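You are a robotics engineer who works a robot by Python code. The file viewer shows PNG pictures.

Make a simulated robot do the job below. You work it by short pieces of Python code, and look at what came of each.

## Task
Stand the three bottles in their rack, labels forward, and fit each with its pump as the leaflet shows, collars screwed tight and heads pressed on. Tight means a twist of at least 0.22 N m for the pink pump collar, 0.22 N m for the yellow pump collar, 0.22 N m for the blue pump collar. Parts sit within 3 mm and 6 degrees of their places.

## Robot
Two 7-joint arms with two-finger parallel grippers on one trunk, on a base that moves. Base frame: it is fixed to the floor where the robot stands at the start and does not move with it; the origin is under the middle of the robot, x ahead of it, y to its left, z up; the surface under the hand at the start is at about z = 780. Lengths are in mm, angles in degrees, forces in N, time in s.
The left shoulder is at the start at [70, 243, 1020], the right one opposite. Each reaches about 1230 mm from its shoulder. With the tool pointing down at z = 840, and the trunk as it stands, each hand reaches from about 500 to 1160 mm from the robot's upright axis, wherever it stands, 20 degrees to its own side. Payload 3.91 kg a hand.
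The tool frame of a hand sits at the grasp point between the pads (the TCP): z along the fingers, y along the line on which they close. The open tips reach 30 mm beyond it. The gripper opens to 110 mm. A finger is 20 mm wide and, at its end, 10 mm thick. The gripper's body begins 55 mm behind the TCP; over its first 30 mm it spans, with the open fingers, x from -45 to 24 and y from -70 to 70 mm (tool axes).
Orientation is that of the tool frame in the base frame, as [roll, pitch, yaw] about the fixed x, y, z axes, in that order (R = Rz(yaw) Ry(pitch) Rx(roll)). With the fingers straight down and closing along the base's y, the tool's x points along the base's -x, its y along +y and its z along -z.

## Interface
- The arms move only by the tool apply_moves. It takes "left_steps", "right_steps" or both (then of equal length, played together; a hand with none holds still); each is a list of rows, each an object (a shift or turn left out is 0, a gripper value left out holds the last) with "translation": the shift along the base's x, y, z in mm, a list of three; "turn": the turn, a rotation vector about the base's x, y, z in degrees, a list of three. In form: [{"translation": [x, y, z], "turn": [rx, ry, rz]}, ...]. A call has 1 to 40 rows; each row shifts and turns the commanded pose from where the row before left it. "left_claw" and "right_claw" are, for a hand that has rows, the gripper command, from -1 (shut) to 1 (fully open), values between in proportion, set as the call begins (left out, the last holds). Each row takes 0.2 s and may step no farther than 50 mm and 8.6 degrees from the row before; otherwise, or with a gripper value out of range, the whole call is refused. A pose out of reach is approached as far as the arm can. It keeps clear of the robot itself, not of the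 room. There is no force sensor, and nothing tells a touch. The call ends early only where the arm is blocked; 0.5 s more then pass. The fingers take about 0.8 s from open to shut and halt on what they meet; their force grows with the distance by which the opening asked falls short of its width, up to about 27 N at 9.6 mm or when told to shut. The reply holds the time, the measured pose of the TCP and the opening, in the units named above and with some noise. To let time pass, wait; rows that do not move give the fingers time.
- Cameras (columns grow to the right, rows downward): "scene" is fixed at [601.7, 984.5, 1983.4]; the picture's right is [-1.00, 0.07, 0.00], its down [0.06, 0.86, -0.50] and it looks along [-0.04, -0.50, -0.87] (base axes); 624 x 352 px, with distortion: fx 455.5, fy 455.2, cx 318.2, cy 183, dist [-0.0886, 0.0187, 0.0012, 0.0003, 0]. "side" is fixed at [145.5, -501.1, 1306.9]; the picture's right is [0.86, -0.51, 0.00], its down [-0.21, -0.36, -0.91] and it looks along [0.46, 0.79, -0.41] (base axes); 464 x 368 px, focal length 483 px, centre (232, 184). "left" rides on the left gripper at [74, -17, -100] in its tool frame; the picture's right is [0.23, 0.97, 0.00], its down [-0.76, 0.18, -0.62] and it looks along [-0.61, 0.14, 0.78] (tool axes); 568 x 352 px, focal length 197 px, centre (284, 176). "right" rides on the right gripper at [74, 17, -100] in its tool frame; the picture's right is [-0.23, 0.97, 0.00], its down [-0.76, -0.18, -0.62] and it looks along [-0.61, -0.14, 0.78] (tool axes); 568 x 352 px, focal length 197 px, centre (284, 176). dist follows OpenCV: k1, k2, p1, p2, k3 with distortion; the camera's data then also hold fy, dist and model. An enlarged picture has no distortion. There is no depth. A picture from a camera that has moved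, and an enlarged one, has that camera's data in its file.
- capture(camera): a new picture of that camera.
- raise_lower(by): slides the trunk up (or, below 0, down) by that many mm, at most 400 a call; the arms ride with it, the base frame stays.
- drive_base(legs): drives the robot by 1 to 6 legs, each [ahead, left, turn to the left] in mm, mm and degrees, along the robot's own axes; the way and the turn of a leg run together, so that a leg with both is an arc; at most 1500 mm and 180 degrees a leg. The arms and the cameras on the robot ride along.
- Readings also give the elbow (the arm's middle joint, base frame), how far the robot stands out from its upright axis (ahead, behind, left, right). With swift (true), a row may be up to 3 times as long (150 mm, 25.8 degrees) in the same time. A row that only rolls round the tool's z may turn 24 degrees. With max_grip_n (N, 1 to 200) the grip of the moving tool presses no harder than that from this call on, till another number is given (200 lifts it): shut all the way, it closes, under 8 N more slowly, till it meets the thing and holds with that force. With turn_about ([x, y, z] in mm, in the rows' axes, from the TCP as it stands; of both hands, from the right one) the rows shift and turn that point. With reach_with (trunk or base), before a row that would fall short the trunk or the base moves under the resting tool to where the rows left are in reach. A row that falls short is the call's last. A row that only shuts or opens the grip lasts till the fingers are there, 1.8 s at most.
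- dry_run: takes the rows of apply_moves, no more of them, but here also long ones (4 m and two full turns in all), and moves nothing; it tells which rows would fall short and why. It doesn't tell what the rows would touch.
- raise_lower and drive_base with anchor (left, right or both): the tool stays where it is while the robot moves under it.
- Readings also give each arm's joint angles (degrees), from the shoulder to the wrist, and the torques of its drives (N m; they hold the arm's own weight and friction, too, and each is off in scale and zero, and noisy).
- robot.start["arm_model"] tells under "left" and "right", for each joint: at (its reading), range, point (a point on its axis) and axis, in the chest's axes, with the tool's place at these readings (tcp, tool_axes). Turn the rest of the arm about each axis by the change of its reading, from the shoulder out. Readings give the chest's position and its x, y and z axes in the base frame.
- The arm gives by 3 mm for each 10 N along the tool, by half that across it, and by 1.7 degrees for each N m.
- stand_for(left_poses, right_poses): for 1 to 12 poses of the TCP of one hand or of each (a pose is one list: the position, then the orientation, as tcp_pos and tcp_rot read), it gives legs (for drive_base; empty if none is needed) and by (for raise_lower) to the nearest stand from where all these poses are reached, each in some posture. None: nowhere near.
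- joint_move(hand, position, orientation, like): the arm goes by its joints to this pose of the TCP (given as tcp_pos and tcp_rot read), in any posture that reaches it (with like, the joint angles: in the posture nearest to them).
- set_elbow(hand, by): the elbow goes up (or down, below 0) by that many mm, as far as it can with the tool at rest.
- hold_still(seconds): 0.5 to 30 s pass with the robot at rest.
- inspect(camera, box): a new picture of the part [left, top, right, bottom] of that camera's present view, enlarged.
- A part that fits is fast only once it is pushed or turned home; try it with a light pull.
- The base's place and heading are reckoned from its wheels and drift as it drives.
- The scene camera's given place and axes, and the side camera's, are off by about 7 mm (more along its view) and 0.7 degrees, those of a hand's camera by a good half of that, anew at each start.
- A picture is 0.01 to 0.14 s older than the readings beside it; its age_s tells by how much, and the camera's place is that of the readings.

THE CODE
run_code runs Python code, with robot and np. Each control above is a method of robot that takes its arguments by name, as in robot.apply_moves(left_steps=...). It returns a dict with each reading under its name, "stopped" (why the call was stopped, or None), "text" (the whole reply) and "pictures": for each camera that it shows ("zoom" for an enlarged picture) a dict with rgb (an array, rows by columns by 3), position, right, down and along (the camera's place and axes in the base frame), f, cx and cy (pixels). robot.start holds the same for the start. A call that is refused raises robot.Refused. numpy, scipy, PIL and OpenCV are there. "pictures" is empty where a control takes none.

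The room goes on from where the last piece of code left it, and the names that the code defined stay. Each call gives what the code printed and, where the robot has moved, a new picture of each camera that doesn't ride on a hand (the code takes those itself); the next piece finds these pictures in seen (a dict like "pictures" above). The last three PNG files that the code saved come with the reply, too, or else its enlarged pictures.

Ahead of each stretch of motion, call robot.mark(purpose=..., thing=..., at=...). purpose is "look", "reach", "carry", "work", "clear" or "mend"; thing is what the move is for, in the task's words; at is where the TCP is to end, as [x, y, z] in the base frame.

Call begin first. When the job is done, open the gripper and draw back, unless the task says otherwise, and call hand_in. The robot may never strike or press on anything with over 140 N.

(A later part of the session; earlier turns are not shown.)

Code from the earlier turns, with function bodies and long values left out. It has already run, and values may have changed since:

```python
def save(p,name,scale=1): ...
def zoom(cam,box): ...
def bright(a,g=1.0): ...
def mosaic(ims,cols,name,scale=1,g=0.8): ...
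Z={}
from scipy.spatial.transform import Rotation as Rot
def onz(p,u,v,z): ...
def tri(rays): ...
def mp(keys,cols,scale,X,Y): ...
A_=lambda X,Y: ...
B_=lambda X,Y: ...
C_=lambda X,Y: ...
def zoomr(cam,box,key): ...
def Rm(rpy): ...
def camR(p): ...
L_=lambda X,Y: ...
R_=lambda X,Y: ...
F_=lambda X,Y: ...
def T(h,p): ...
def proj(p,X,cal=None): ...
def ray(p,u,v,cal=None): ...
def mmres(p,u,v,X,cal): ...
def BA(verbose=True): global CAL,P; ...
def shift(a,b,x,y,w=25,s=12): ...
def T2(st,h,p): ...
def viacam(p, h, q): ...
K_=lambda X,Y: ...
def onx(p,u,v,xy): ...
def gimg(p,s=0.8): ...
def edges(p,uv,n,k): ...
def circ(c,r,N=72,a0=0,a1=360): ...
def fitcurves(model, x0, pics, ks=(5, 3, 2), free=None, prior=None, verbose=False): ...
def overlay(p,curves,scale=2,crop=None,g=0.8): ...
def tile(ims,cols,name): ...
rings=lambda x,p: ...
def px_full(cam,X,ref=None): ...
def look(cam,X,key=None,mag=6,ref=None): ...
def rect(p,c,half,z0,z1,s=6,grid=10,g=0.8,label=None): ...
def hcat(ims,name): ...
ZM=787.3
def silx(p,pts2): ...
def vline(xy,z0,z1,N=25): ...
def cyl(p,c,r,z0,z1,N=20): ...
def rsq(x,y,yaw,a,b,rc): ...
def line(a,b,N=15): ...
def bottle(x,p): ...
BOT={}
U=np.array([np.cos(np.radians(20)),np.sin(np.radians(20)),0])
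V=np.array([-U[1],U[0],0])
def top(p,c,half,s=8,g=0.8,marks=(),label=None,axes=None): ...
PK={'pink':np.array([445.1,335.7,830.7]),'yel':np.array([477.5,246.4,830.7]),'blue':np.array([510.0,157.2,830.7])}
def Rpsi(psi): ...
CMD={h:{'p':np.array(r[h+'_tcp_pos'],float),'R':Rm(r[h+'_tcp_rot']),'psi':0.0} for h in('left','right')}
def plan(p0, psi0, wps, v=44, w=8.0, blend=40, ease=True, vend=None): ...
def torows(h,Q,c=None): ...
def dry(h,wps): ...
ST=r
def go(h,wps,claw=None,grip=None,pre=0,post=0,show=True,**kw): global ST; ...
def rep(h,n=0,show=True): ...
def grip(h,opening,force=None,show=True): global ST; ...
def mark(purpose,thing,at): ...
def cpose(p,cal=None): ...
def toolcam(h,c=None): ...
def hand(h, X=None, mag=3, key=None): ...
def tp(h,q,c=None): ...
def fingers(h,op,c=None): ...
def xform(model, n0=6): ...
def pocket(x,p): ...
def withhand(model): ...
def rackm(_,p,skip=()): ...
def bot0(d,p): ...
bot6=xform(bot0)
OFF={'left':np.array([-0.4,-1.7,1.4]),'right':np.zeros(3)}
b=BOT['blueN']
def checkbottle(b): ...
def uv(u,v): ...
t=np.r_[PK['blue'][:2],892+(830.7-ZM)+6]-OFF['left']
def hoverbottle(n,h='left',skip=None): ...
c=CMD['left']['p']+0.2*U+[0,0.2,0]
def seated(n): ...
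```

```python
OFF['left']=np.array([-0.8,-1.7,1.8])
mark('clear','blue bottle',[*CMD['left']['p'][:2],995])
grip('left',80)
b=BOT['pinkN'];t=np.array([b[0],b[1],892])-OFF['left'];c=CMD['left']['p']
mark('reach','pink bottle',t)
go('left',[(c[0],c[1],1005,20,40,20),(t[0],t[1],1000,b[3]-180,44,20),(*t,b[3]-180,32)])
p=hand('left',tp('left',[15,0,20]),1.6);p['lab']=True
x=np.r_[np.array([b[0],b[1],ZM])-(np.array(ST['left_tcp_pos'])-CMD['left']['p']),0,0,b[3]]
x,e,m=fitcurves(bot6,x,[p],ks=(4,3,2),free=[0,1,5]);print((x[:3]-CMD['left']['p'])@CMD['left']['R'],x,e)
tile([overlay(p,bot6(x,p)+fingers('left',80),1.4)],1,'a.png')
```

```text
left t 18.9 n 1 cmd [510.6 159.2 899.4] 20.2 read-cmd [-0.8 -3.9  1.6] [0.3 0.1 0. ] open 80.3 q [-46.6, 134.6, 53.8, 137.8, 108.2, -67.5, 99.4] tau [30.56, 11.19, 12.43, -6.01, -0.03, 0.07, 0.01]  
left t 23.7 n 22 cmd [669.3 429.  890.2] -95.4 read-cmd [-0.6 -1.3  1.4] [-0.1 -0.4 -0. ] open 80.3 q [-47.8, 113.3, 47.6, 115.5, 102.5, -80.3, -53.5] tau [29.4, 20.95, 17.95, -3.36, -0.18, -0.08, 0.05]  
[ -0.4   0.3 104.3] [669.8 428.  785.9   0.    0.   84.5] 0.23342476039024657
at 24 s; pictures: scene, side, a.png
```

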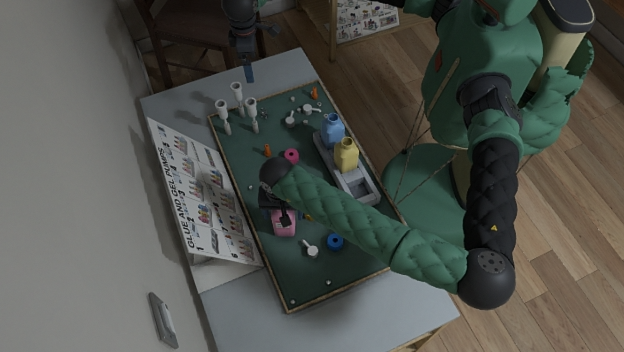

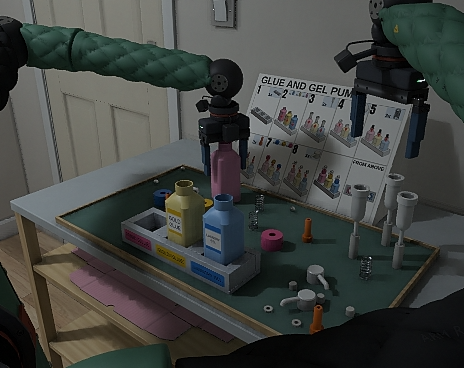

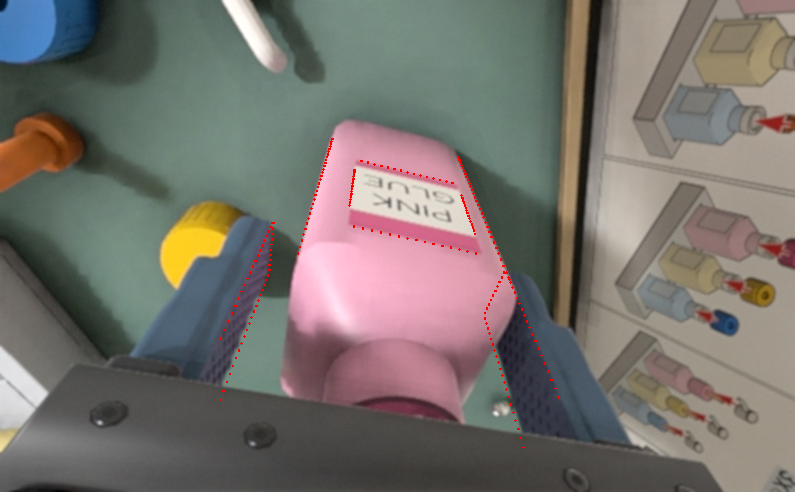

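```python
grip('left',0,force=22)
t=np.r_[PK['pink'][:2],892+(830.7-ZM)+6]-OFF['left'];c=CMD['left']['p']
mark('carry','pink bottle',t-[0,0,40])
go('left',[(c[0],c[1],962,CMD['left']['psi']+6,30,18),(*uv(590,172),965,17,40,20),(t[0],t[1],956,20,30,12),(*t,20,15)])
x=hoverbottle('pink',skip=('pink','blue','yel'))
```

```text
left t 24.9 n 1 cmd [669.3 429.  890.2] -95.4 read-cmd [-0.5 -1.4  1.8] [-0.2 -0.2 -0.1] open 57.5 q [-47.8, 113.3, 47.7, 115.4, 102.7, -80.4, -53.6] tau [29.89, 21.06, 17.32, -4.17, 0.0, 0.04, 0.12]  
left t 29.1 n 19 cmd [445.9 337.4 939.6] 20.0 read-cmd [-0.9 -1.   2.1] [ 0.4  0.3 -0.1] open 57.5 q [-26.6, 105.7, 41.1, 143.6, 108.8, -86.7, 81.9] tau [17.92, 27.32, 12.73, -5.64, -0.05, 0.0, -0.02]  
fixed cams [444.  336.3 838.2   0.    0.6 199.7] 0.25
hand [-1.6 -0.3  2.1 -0.  -0.   0. ] 0.27
joint hand [-1.5 -1.4  3.1  0.5  0.2  0.2] bottle [444.1 336.4 838.3   0.1   0.6 199.9] 0.23 off U,V -0.73 0.98
at 29 s; pictures: scene, side, a.png
```

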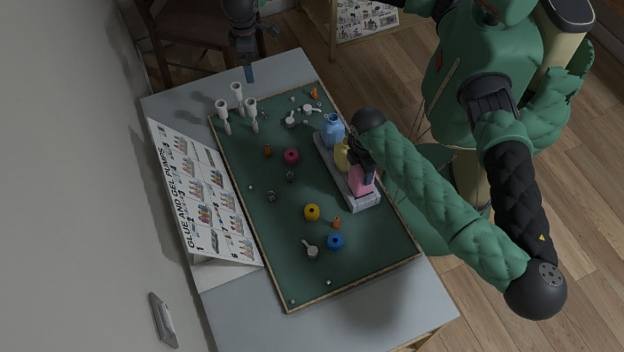

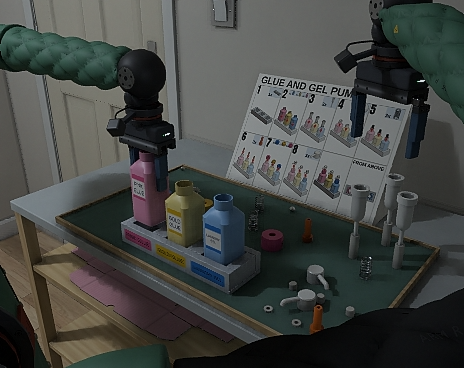

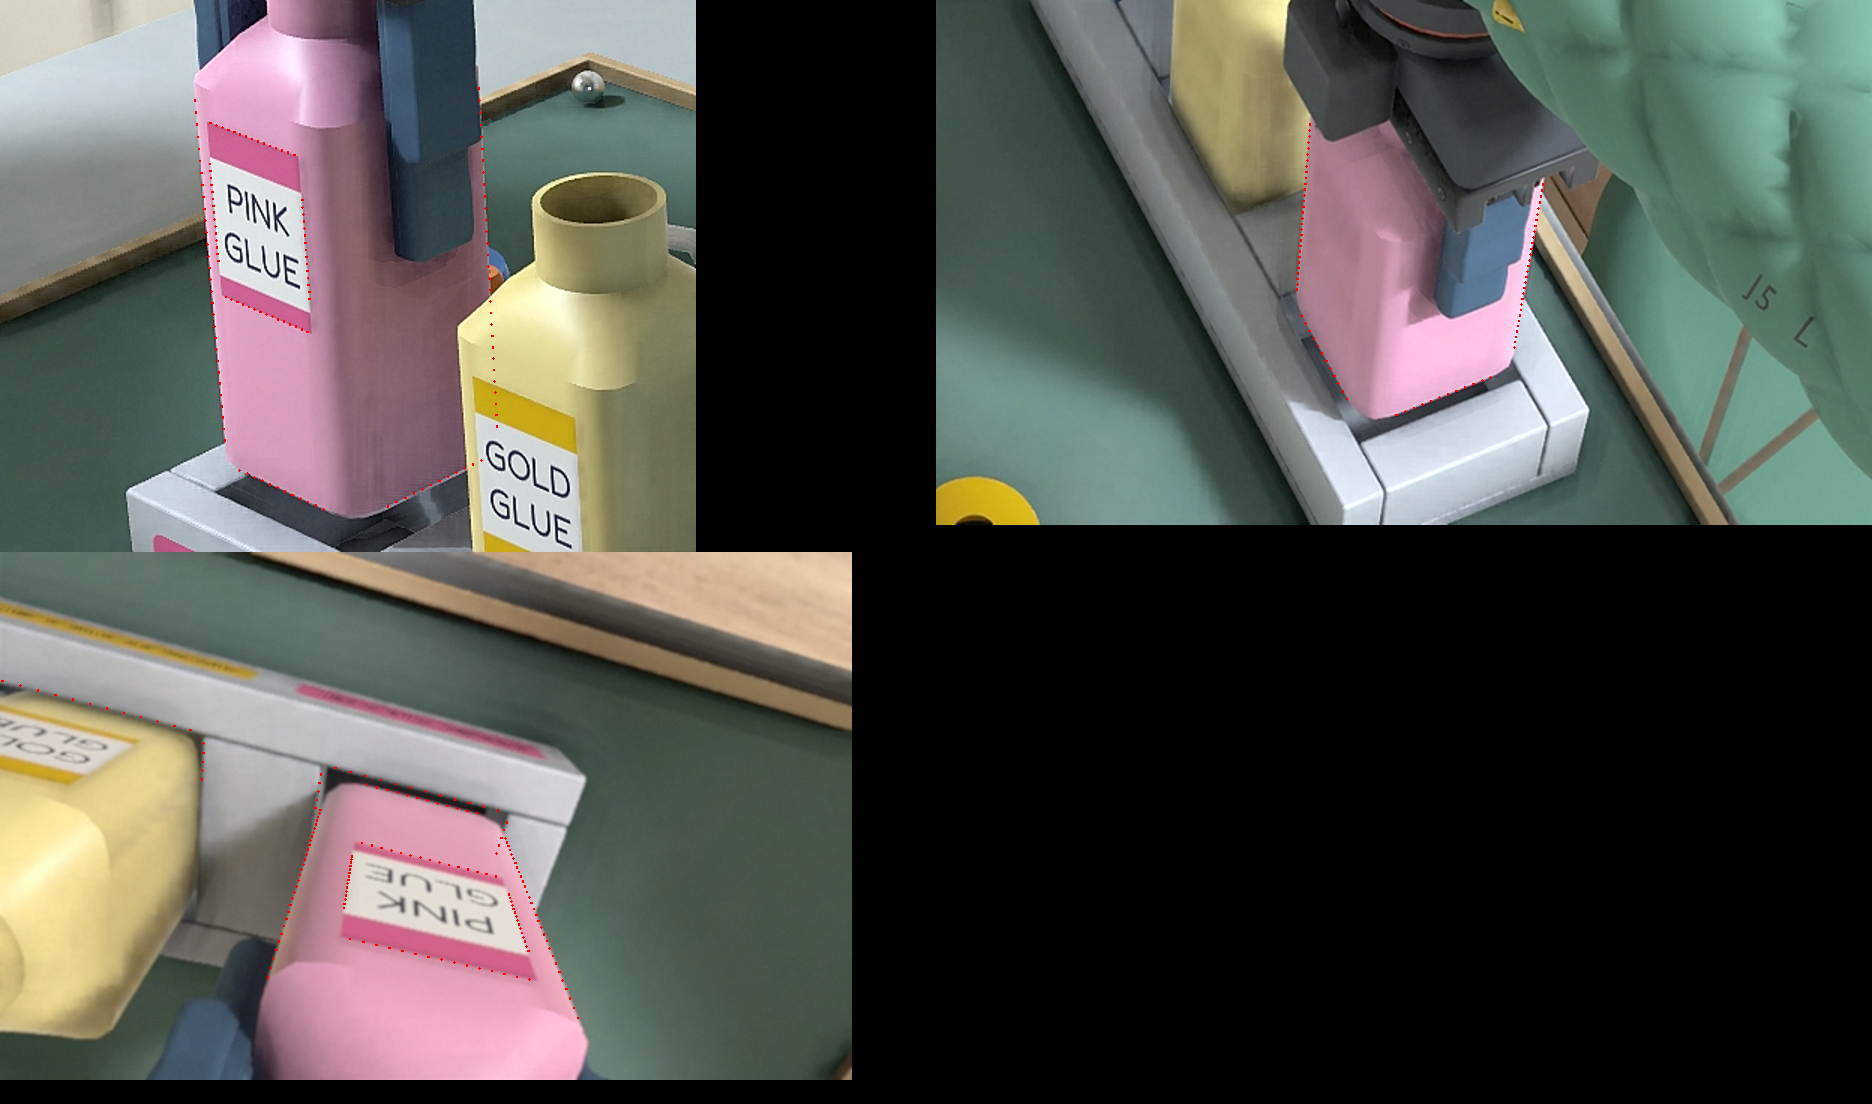

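```python
c=CMD['left']['p']+0.5*U-0.7*V
go('left',[(c[0],c[1],c[2]-3,20.1,5,1),(c[0],c[1],c[2]-15,20.1,7),(c[0],c[1],c[2]-42.1,20.1,14)])
x=seated('pink');print(ST['chest position'])
```

```text
left t 30.4 n 5 cmd [446.6 336.9 897.5] 20.1 read-cmd [ 0.1 -0.6  2.9] [0.2 0.6 0.1] open 57.5 q [-30.7, 105.2, 39.2, 144.5, 103.7, -83.7, 82.7] tau [18.25, 26.56, 12.63, -4.84, -0.66, 0.59, -0.02]  
[444.9 335.8 795.9  -0.2   0.9 199.7] 0.25587070510148596
[7.7, 2.1, 1012.8]
at 30 s; pictures: scene, side, a.png
```

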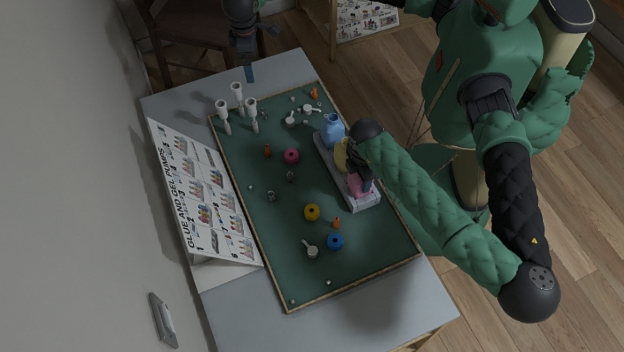

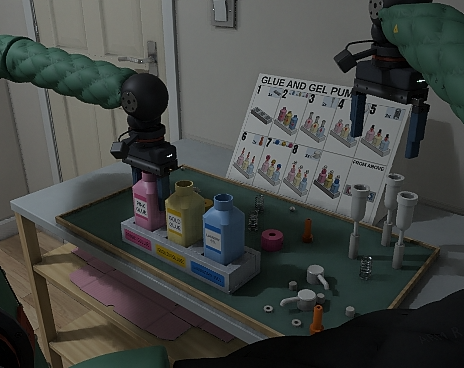

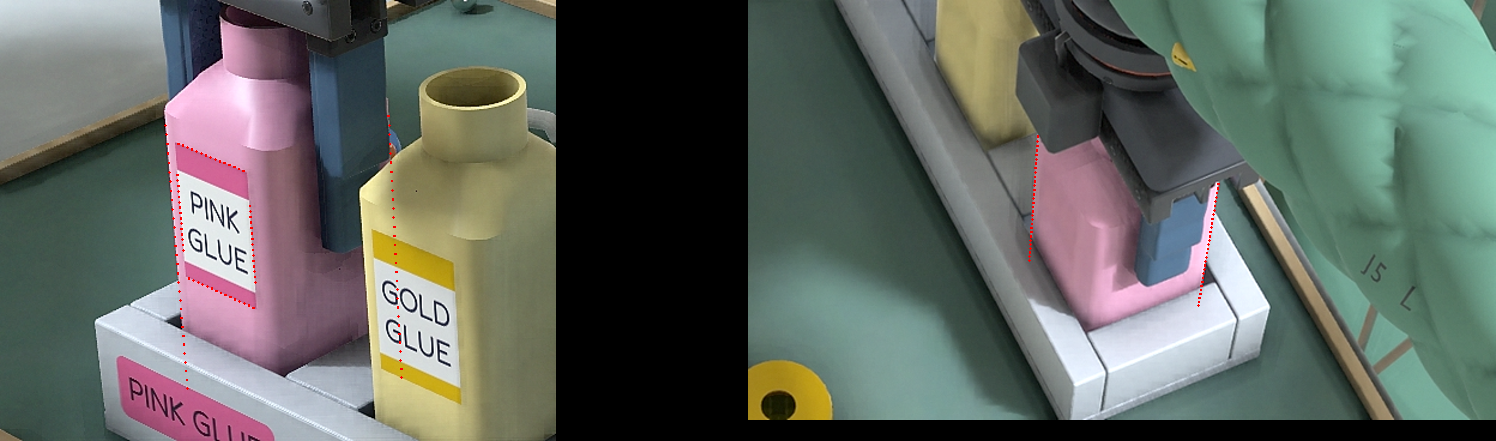

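```python
c=CMD['left']['p'];t=np.array([557.5,602,930])
mark('clear','pink bottle',t)
grip('left',80)
go('left',[(c[0],c[1],1000,20,40,20),(520,520,985,20,44,50),(*t,20,40)],claw=None)
NK={};out=[]
def neckm(x,p): return [circ(x[:3],16.5,48),circ(x[:3],14.4,48)]+cyl(p,x,16.5,x[2]-15,x[2]-2,10)
for n in PK:
    X=np.r_[PK[n][:2],944.2];ps=[look('side',X),look('scene',X)]
    x,e,m=fitcurves(neckm,X,ps,ks=(3,2,1.5));NK[n]=x;print(n,x.round(2).tolist(),round(e,2),(x-X)@U,(x-X)@V);out+=[overlay(q,neckm(x,q),2,(x,145)) for q in ps]
def bodym(x,p):
    o=cpose(p)[0];a=np.degrees(np.arctan2(o[1]-x[1],o[0]-x[0]))
    return [circ(x[:3],17.2,24,a+90,a+270)]+cyl(p,x,17.2,x[2]-11,x[2]-1,8)+(cyl(p,x,13.5,x[2]-50,x[2]-25,10) if p['cam'] in('side','scene') else [])
for n in('bodyA','bodyB','bodyC'):
    ps=[look('side',P[n]-[0,0,20]),look('scene',P[n]-[0,0,20]),Z['r2']]
    x,e,m=fitcurves(bodym,P[n],ps,ks=(3,2,1.5));print(n,P[n],x.round(2).tolist(),round(e,2));P[n]=x;out+=[overlay(q,bodym(x,q),2,(x,145)) for q in ps]
tile(out,6,'a.png')
```

```text
left t 31.4 n 1 cmd [446.6 336.9 897.5] 20.1 read-cmd [ 1.  -1.8  2.3] [0.2 0.  0. ] open 80.5 q [-30.7, 105.1, 39.2, 144.7, 103.3, -83.5, 82.8] tau [18.56, 25.39, 12.94, -3.86, -0.07, -0.04, 0.12]  
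left t 34.2 n 12 cmd [557.5 602.  930. ] 20.0 read-cmd [-0.4 -1.2  0.6] [0.  0.1 0.1] open 80.5 q [-20.7, 87.9, 35.0, 117.2, 94.7, -103.2, 46.9] tau [16.92, 37.04, 17.26, -0.65, -0.03, -0.04, 0.07]  
pink [444.97, 335.52, 942.97] 0.2 -0.17994985222969984 -0.1261643513956567
yel [477.8, 246.62, 943.68] 0.25 0.35821938951773996 0.10894693530691134
blue [510.19, 157.69, 943.81] 0.24 0.3500236304039133 0.3937162427643975
bodyA [752.   74.8 937.1] [752.59, 75.17, 937.2] 0.25
bodyB [842.3  76.2 937.3] [842.6, 76.04, 937.33] 0.24
bodyC [798.1   7.  937.3] [798.74, 6.92, 937.22] 0.25
at 34 s; pictures: scene, side, a.png
```

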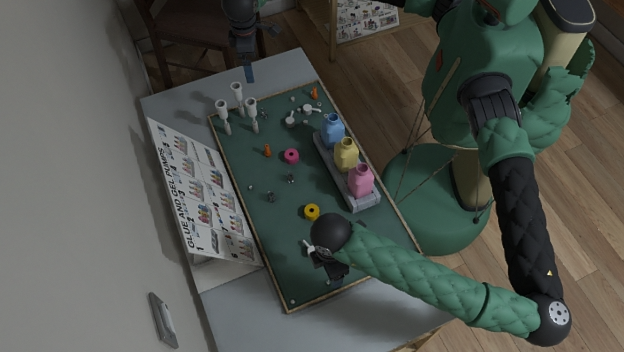

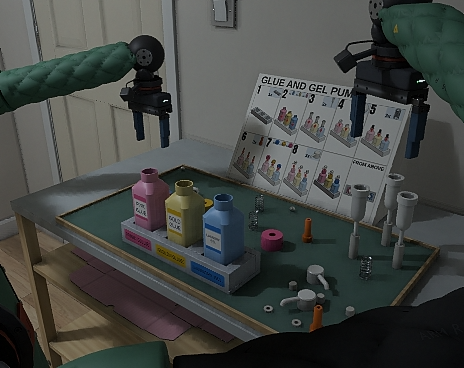

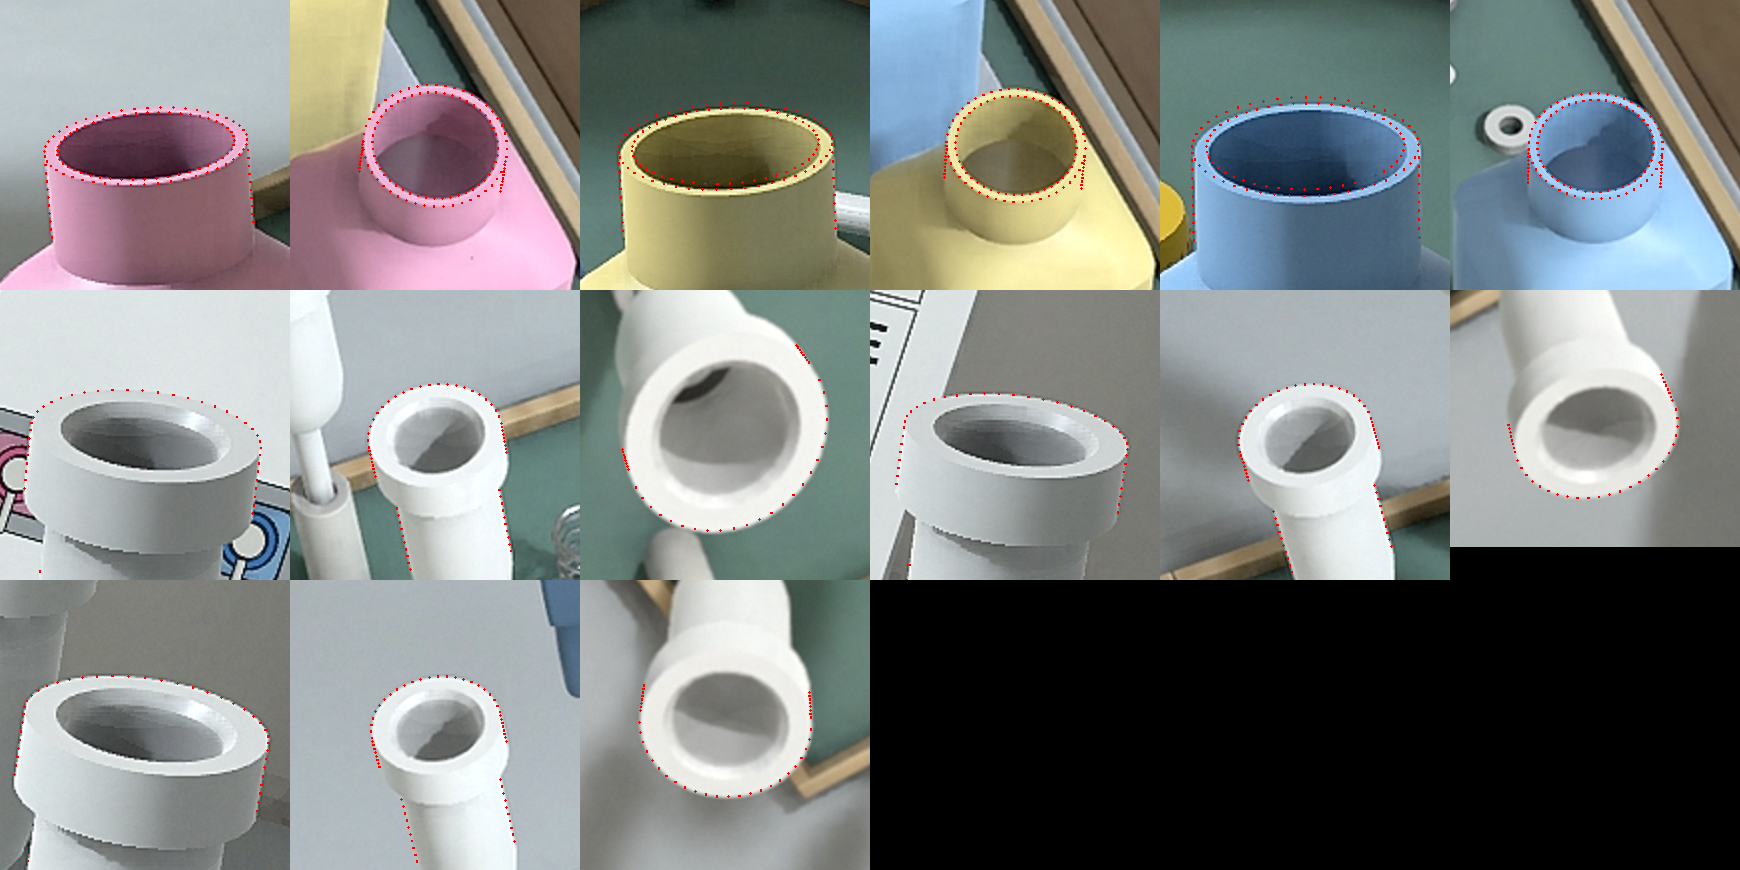

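```python
for n in PK:
    X=np.r_[PK[n][:2],942.8];ps=[look('side',X),look('scene',X)]
    x,e,m=fitcurves(neckm,X,ps,ks=(2,1.5,1.5));NK[n]=x;print(n,x.round(2).tolist(),round(e,2),(x-X)@U,(x-X)@V)
CMD['right']['R']=Rpsi(0)
t=P['bodyA']+[0,0,19.5]
mark('reach','pump body',t)
go('right',[(t[0],t[1],1005,20,40,25),(*t,20,25)],claw=56)
def measure_in_hand(h,model,X,mag=3.5,ks=(8,5,3,2),free=(0,1),name='a.png',op=None):
    d=np.array(ST[h+'_tcp_pos'])-CMD[h]['p'];x0=np.array(X,float);x0[:3]-=d
    p=hand(h,x0[:3],mag);x,e,m=fitcurves(model,x0,[p],ks=ks,free=list(free))
    print('tool frame',((x[:3]-CMD[h]['p'])@CMD[h]['R']).round(2).tolist(),'hand off',np.array(X[:3])-x[:3],round(e,2),m)
    return x,p
x,p=measure_in_hand('right',bodym,P['bodyA'])
pa=look('side',P['bodyA']);pb=look('scene',P['bodyA'])
tile([overlay(p,bodym(x,p)+fingers('right',56),1.4)]+[overlay(q,bodym(P['bodyA'],q)+fingers('right',56),1.4) for q in(pa,pb)],2,'a.png')
```

```text
pink [445.01, 335.58, 942.95] 0.24 -0.12159177867160287 -0.08211812390793273
yel [477.66, 245.94, 942.97] 0.2 -0.011306457499381988 -0.4845641331311632
blue [510.12, 157.03, 942.97] 0.22 0.057710166570441854 -0.20432392403958965
right t 36.4 n 6 cmd [752.6  75.2 956.7] 20.0 read-cmd [-2.4 -1.6  2.6] [ 0.1  0.  -0.2] open 56.3 q [97.5, 20.9, -84.7, 95.7, -82.5, 96.8, -124.2] tau [53.36, 1.24, 18.67, -3.58, -0.99, -0.44, 0.13]  
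tool frame [-2.47, 0.13, 22.1] hand off [-2.3 -1.   2.6] 0.24 40
at 36 s; pictures: scene, side, a.png
```

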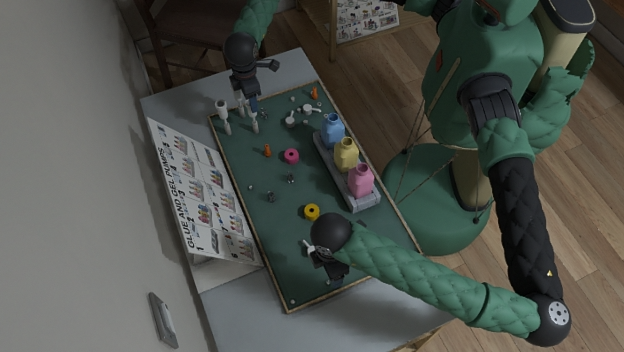

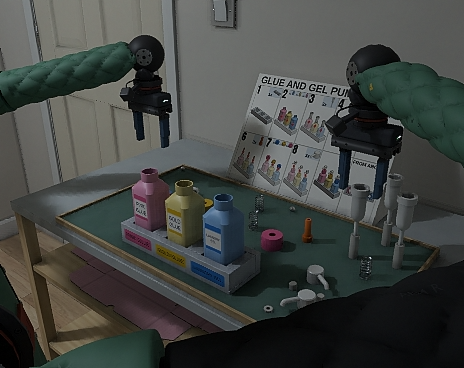

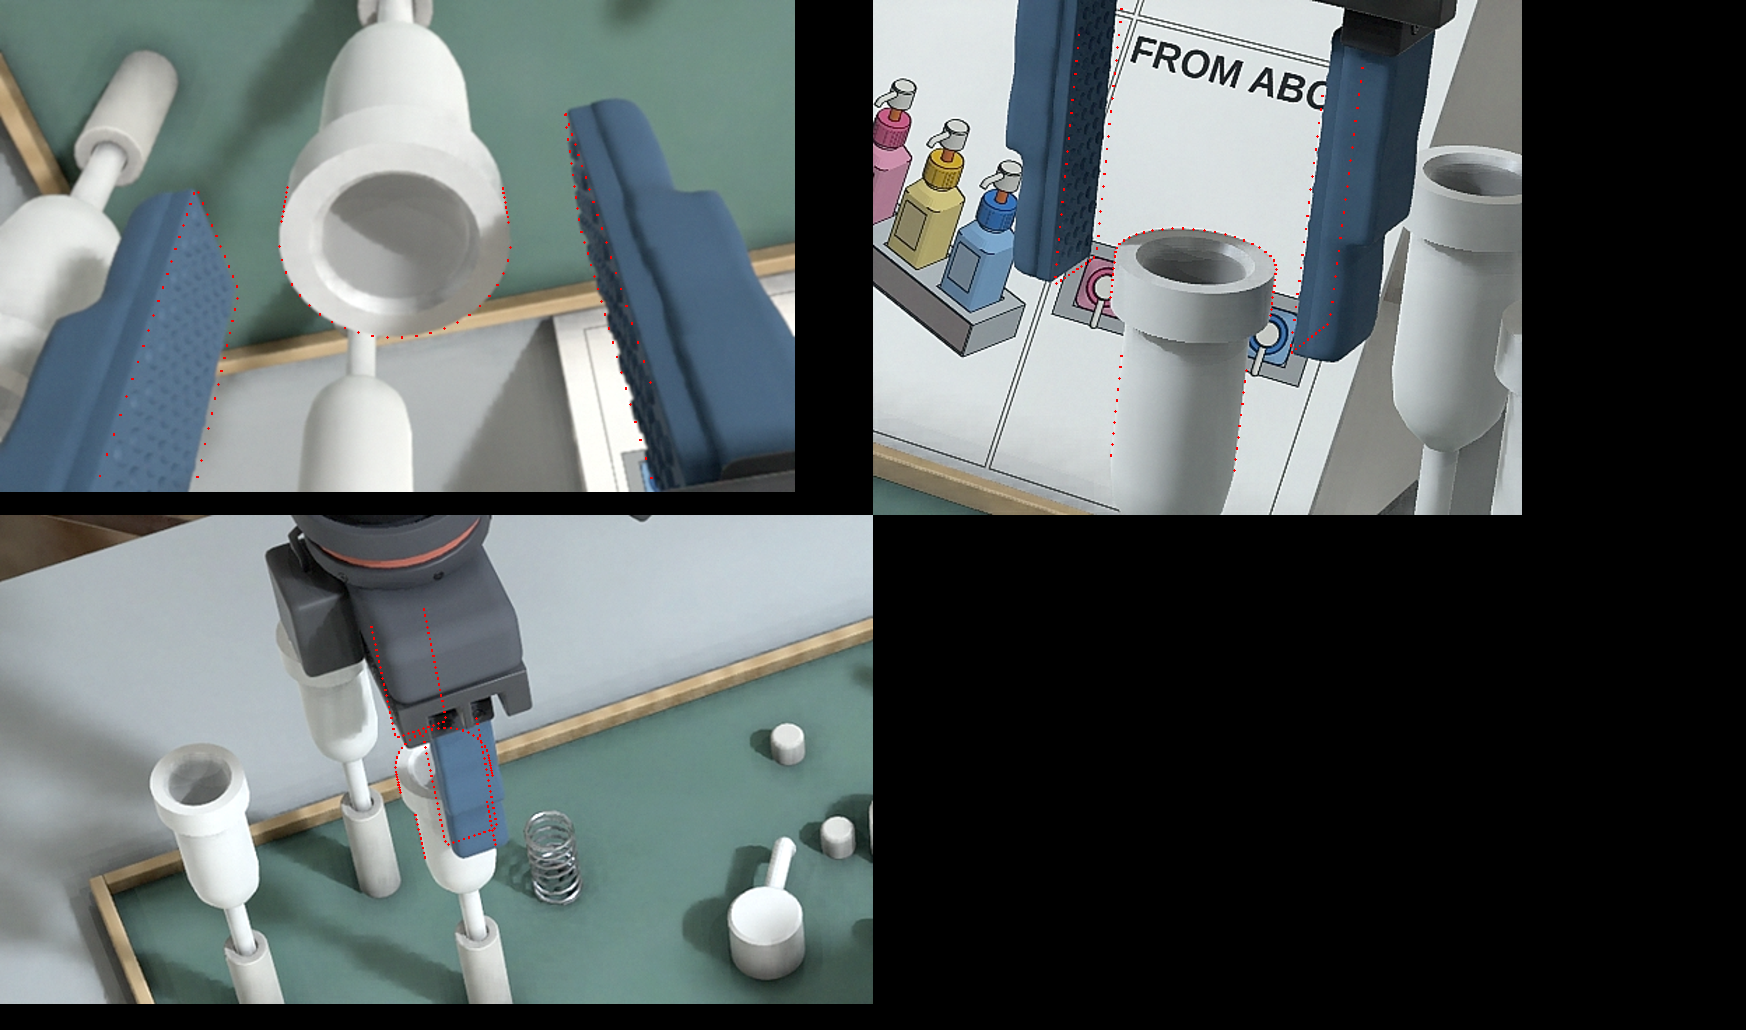

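```python
def bodym(x,p):
    o=cpose(p)[0];a=np.degrees(np.arctan2(o[1]-x[1],o[0]-x[0]))
    if p['cam'] in('left','right'): return [circ(x[:3],17.2,30,a+80,a+280),circ(x[:3],12.6,20,a-70,a+70)]+cyl(p,x,13.5,x[2]-50,x[2]-28,10)
    return [circ(x[:3],17.2,24,a+90,a+270)]+cyl(p,x,17.2,x[2]-11,x[2]-1,8)+cyl(p,x,13.5,x[2]-50,x[2]-25,10)
x2,e,m=fitcurves(bodym,x,[p],ks=(6,3,2));print((x2-CMD['right']['p'])@CMD['right']['R'],e)
c=CMD['right']['p']+[2.3,1.0,-2.5]
go('right',[(*c,20,10)])
x,p=measure_in_hand('right',bodym,P['bodyA'],free=(0,1,2))
grip('right',0,force=15)
x,p=measure_in_hand('right',bodym,P['bodyA'],free=(0,1,2))
tile([overlay(p,bodym(x,p)+fingers('right',ST['right_opening']),1.6)],1,'a.png')
```

```text
[-2.2  0.2 21.7] 0.2299941020879738
right t 36.9 n 1 cmd [754.9  76.2 954.2] 20.0 read-cmd [-0.2 -0.6  2.1] [ 0.1  0.  -0.2] open 56.3 q [97.3, 20.7, -84.7, 95.3, -82.6, 96.8, -124.5] tau [54.52, 1.03, 18.0, -2.28, -1.0, -0.25, 0.3]  
tool frame [0.34, 0.0, 19.28] hand off [-2.  -0.9  2.3] 0.21 66
right t 38.3 n 1 cmd [754.9  76.2 954.2] 20.0 read-cmd [-0.3 -0.2  1.8] [-0.2  0.2 -0.2] open 33.9 q [97.4, 20.6, -84.9, 95.3, -82.8, 96.9, -124.5] tau [54.97, 0.43, 18.32, -2.04, -1.04, -0.25, 0.31]  
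tool frame [0.51, -0.14, 19.32] hand off [-1.9 -0.7  2.3] 0.26 67
at 38 s; pictures: scene, side, a.png
```

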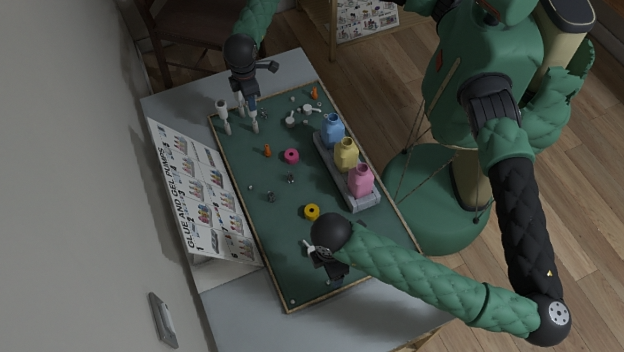

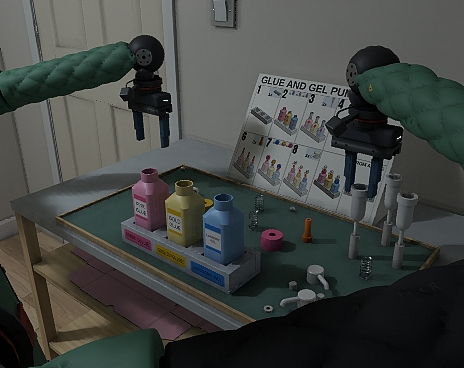

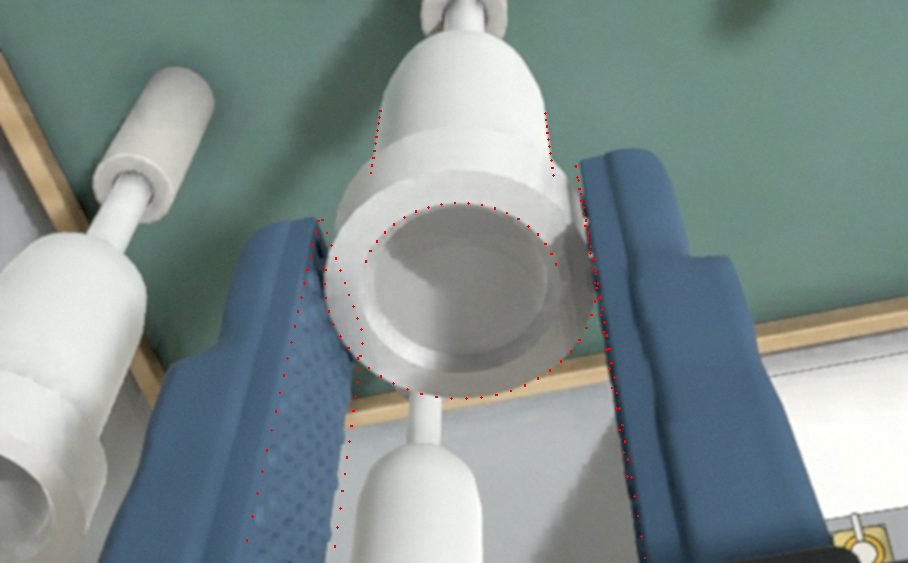

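```python
OFF['right']=np.array([-1.5,-0.7,2.2])
c=CMD['right']['p'];t=NK['pink']+[0,0,66+19.3]-OFF['right']
mark('carry','pump body',t-[0,0,54])
go('right',[(c[0],c[1],c[2]+55,20,22,1),(c[0],c[1],1135,20,44,45),(t[0],t[1],1135,20,46,18),(*t,20,28)])
def held_body(x,p):
    o=cpose(p)[0];a=np.degrees(np.arctan2(o[1],o[0]))
    if p['cam'] in('left','right'): return [circ([0,0,0],17.2,30,a+80,a+280),circ([0,0,0],12.6,20,a-70,a+70)]+cyl(p,[0,0],13.5,-50,-28,10)
    return cyl(p,[0,0],13.5,-50,-22,16)+[circ([0,0,-12],17.2,20,a-70,a+70)]
body6=xform(held_body)
def neckout(x,p):
    o=cpose(p)[0];a=np.degrees(np.arctan2(o[1]-x[1],o[0]-x[0]))
    return [circ(x[:3],14.4,24,a-80,a+80),circ(x[:3],16.5,24,a-100,a+100)]+cyl(p,x,16.5,x[2]-15,x[2]-2,10)
c=CMD['right']['p'];x0=np.r_[c+OFF['right']-[0,0,19.3],0,0,0]
pa=look('side',x0[:3]-[0,0,40]);pb=look('scene',x0[:3]-[0,0,40]);ph=hand('right',x0[:3]-[0,0,35],2.5)
tile([overlay(q,body6(x0,q)+neckout(NK['pink'],q),1.5) for q in(pa,pb,ph)],2,'a.png')
```

```text
right t 42.6 n 19 cmd [ 446.5  336.3 1026. ] 20.0 read-cmd [-0.4  0.   1.8] [-0.1  0.1 -0.2] open 34.1 q [115.0, -5.2, -86.6, 102.4, -65.9, 85.7, -92.4] tau [43.25, 12.25, 15.54, -6.62, -1.01, -0.35, 0.17]
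at 43 s; pictures: scene, side, a.png
```

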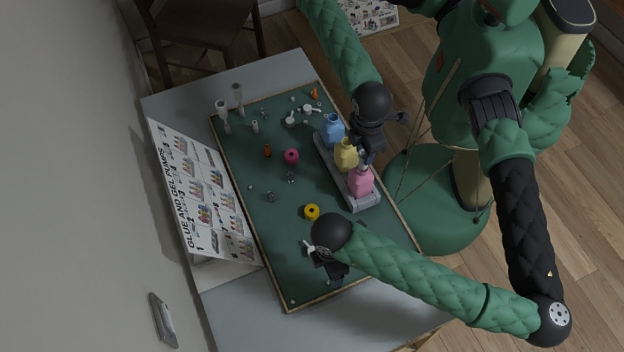

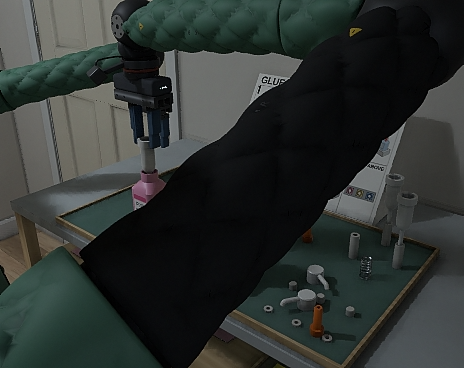

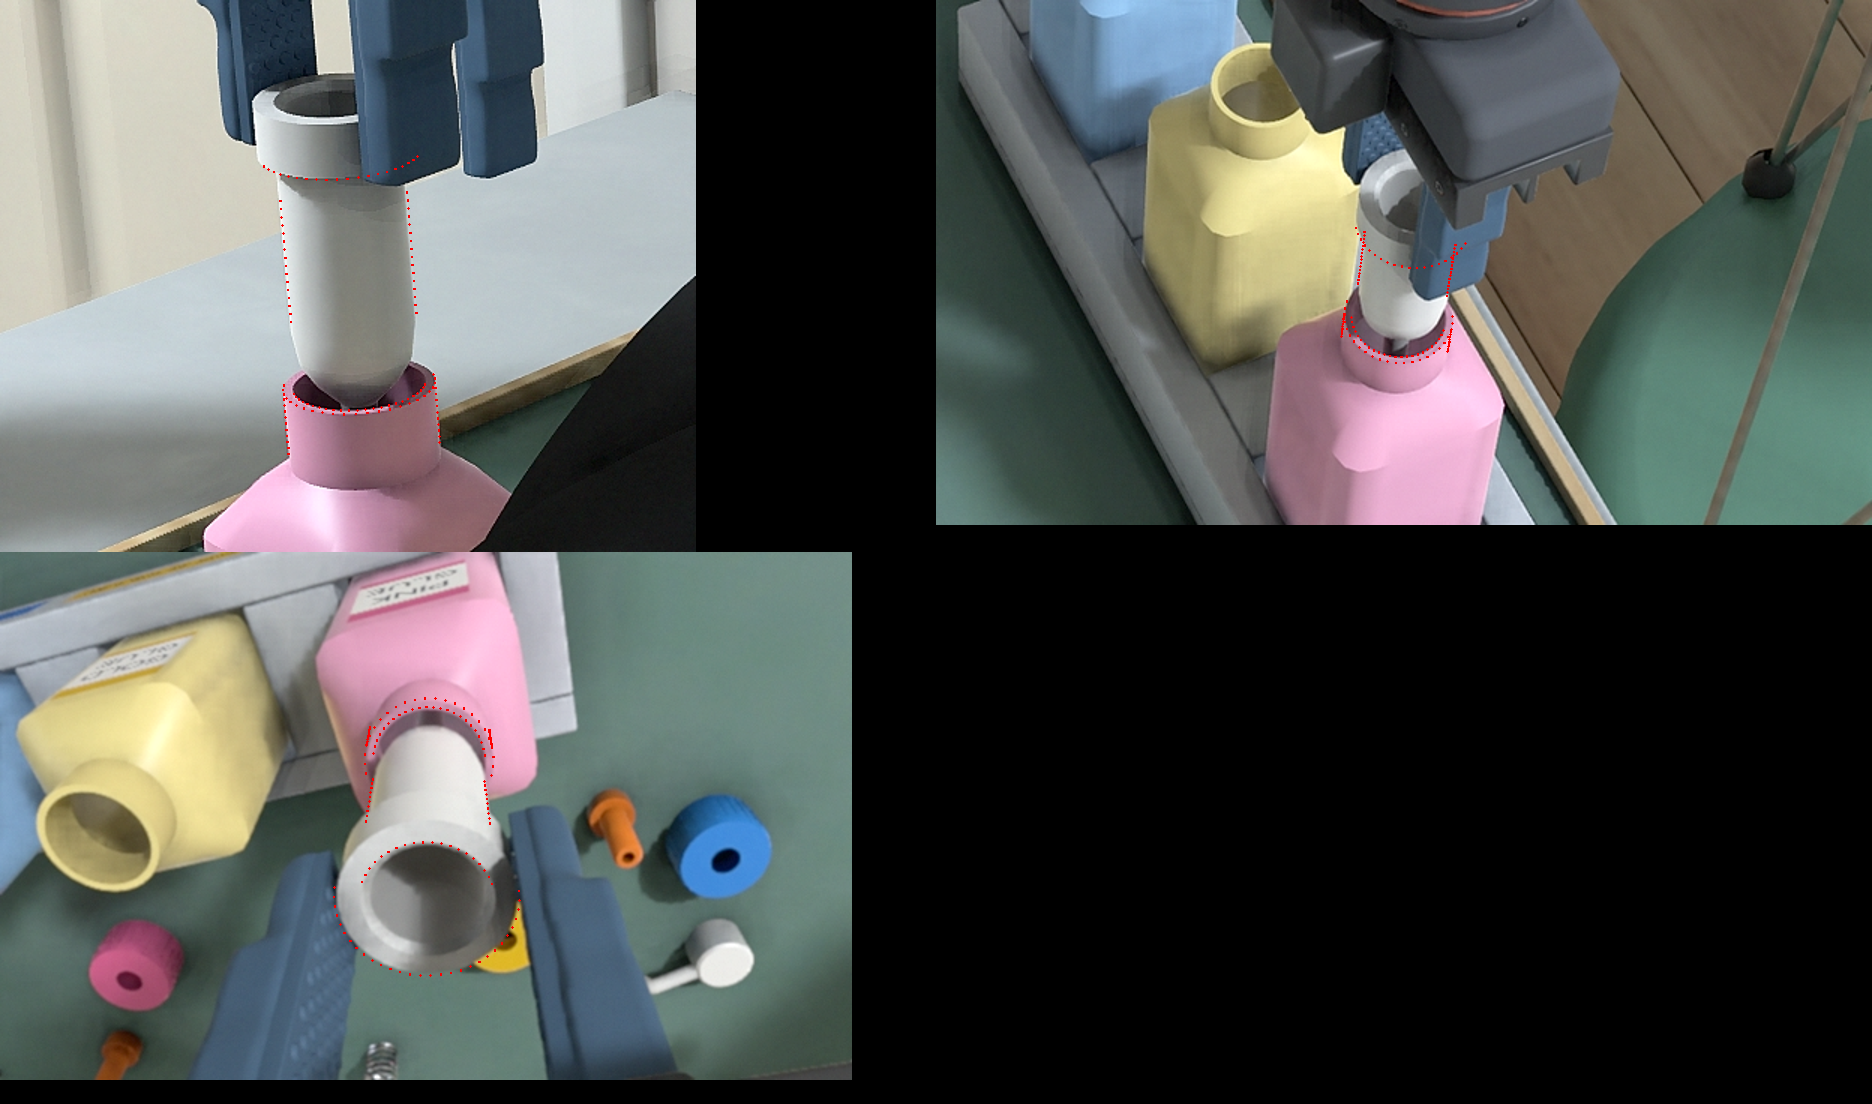

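```python
def joint(h,part6,x0,target,pics,tilt=0.3,name='a.png',ks=(6,3,2),sc=1.4):
    # part pose x[6:12], hand error x[:6]; target(p) gives fixed curves
    mm=withhand(lambda x,p:part6(x,p)+(target(p) if 'cmd' in p else []))
    x,e,m=fitcurves(mm,np.r_[OFF[h],0,0,0,x0],pics,ks=ks,free=list(range(11)),prior=lambda x:np.r_[x[3:6]/0.12,x[9:11]/tilt,(x[:3]-OFF[h])/2.])
    if name: tile([overlay(q,mm(x,q)+([] if 'cmd' in q else target(q)),sc) for q in pics],2,name)
    print('hand err',x[:3].round(2).tolist(),x[3:6].round(2).tolist(),'part',x[6:11].round(2).tolist(),'in tool',((x[6:9]-x[:3]-CMD[h]['p'])@CMD[h]['R']).round(2).tolist(),round(e,2));return x
x=joint('right',body6,x0,lambda p:neckout(NK['pink'],p)+neckm(NK['yel'],p)[:2],[pa,pb,ph],name=None)
def axis_at(x,dz): return x[6:9]+Rot.from_rotvec(np.radians([x[9],x[10],0])).apply([0,0,dz])
d=NK['pink']-axis_at(x,-35);print(d)
c=CMD['right']['p'];dz=NK['pink'][2]+12-x[8]
go('right',[(c[0]+d[0],c[1]+d[1],c[2]-8,20,10,3),(c[0]+d[0],c[1]+d[1],c[2]+dz,20,16)])
x0=np.r_[NK['pink']+[0,0,12],0,0,0]
pa=look('side',x0[:3]);pb=look('scene',x0[:3]);ph=hand('right',x0[:3],2.5)
tile([overlay(q,bodym(x0,q)[:1]+neckout(NK['pink'],q)[1:],1.4) for q in(pa,pb,ph)],2,'a.png')
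```

```text
hand err [-1.89, -0.34, 2.76] [-0.02, -0.28, -0.13] part [444.73, 335.56, 1009.17, -0.05, 0.35] in tool [0.03, -0.4, 19.64] 0.25
[  0.5   0.1 -31.2]
right t 44.1 n 5 cmd [447.  336.3 971.8] 20.0 read-cmd [-1.8 -0.8  1.9] [-0.2  0.2 -0.2] open 34.1 q [112.6, -5.6, -90.0, 104.5, -69.1, 82.4, -91.1] tau [43.23, 11.98, 17.23, -5.56, -0.99, -0.49, 0.14]
at 44 s; pictures: scene, side, a.png
```

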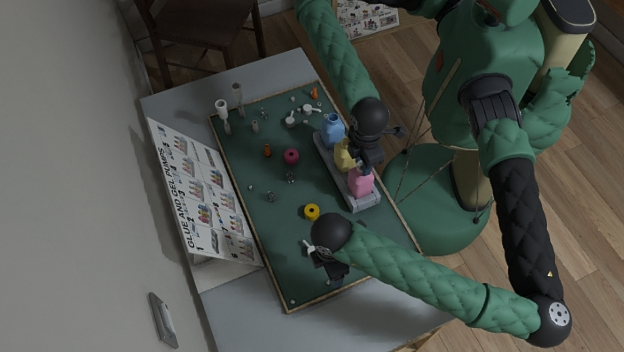

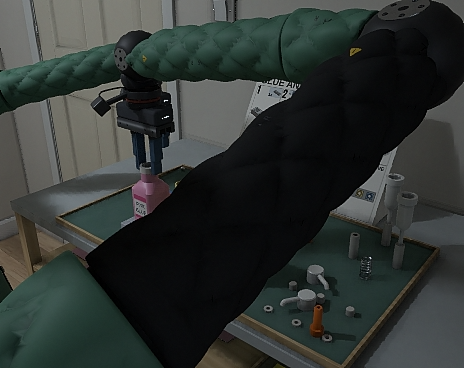

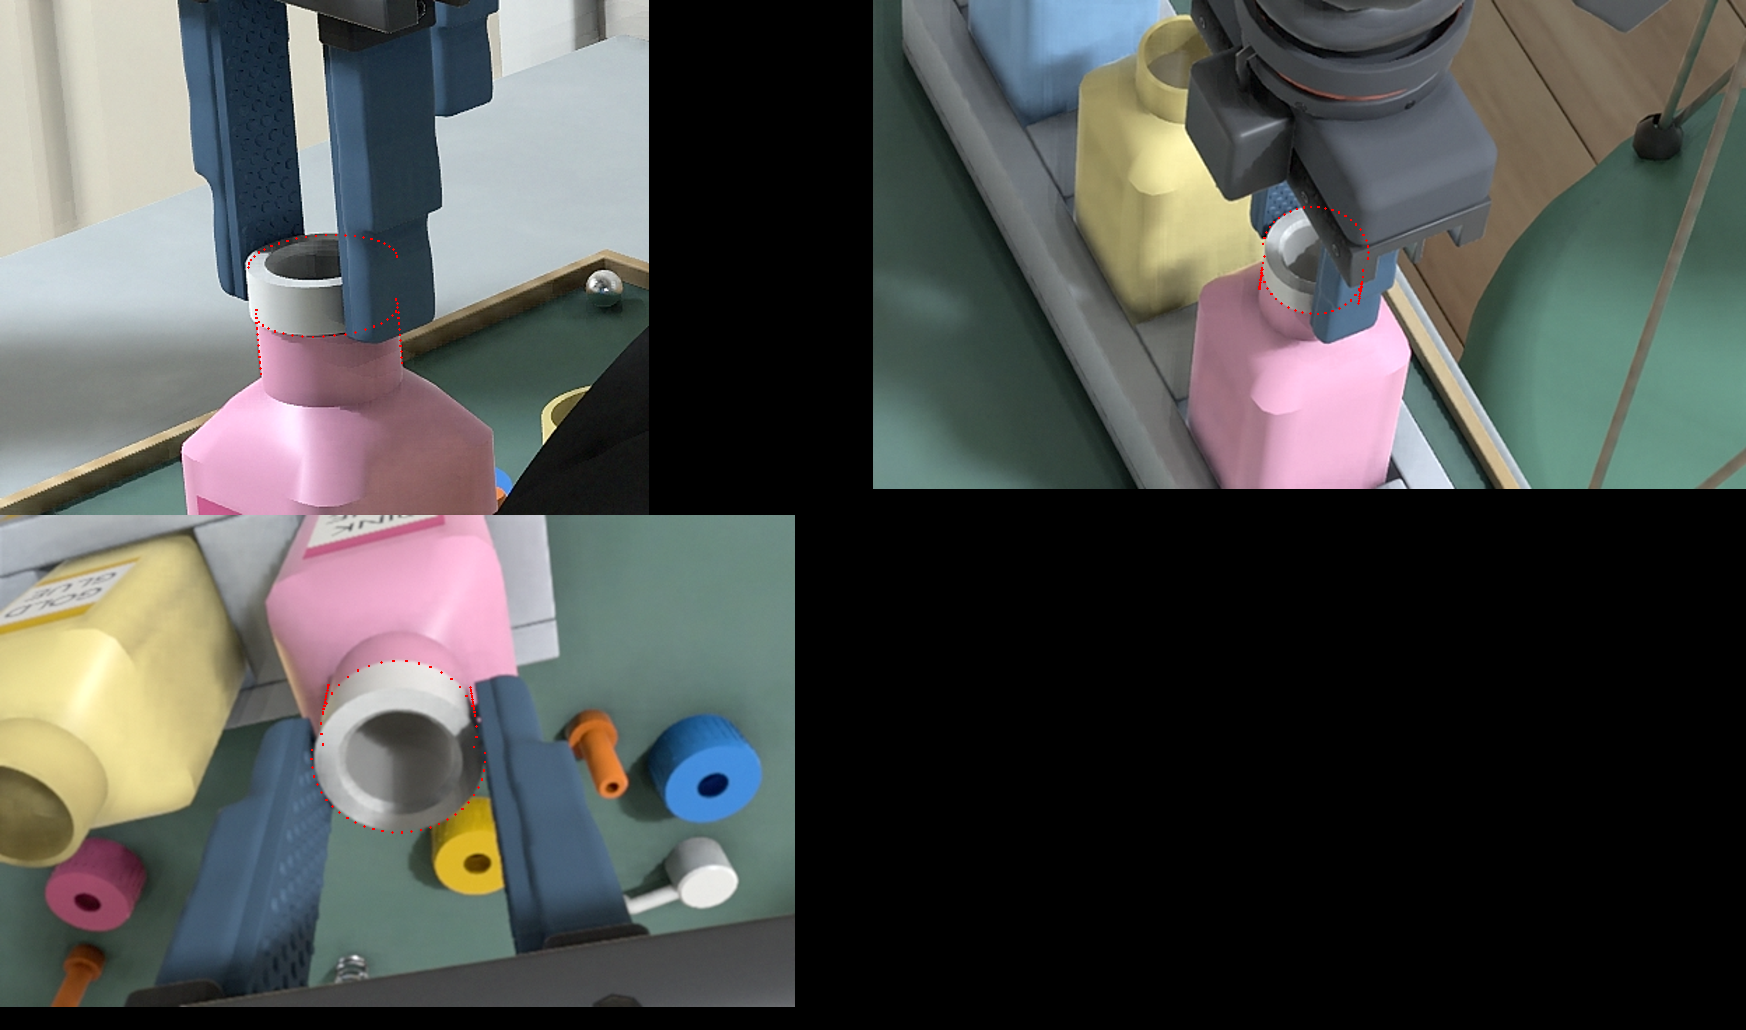

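```python
OFF['right']=np.array([-2.0,-0.6,2.4])
def fetch_body(n):
    c=CMD['right']['p'];mark('clear','pump body',[c[0],c[1],1020]);grip('right',56,show=False)
    t=P[n]+[0,0,19.3]-OFF['right'];mark('reach','pump body',t)
    go('right',[(c[0],c[1],1025,20,36,22),(t[0],t[1],1015,20,48,28),(*t,20,24)])
    x,p=measure_in_hand('right',bodym,P[n]-OFF['right']+(np.array(ST['right_tcp_pos'])-CMD['right']['p']),free=(0,1,2),ks=(12,8,5,3,2))
    tile([overlay(p,bodym(x,p),1.2)],1,'a.png');return (x-CMD['right']['p'])@CMD['right']['R']
q=fetch_body('bodyC')
```

```text
right t 48.2 n 15 cmd [800.7   7.5 954.1] 20.0 read-cmd [-0.8 -0.   0.1] [-0.3  0.1 -0.2] open 55.8 q [104.2, 25.4, -95.0, 92.7, -77.6, 90.5, -133.1] tau [54.04, 0.04, 17.71, -3.36, -0.77, -0.49, 0.24]  
tool frame [-0.38, -0.37, 17.88] hand off [-1.3  0.2 -1.3] 0.25 64
at 48 s; pictures: scene, side, a.png
```

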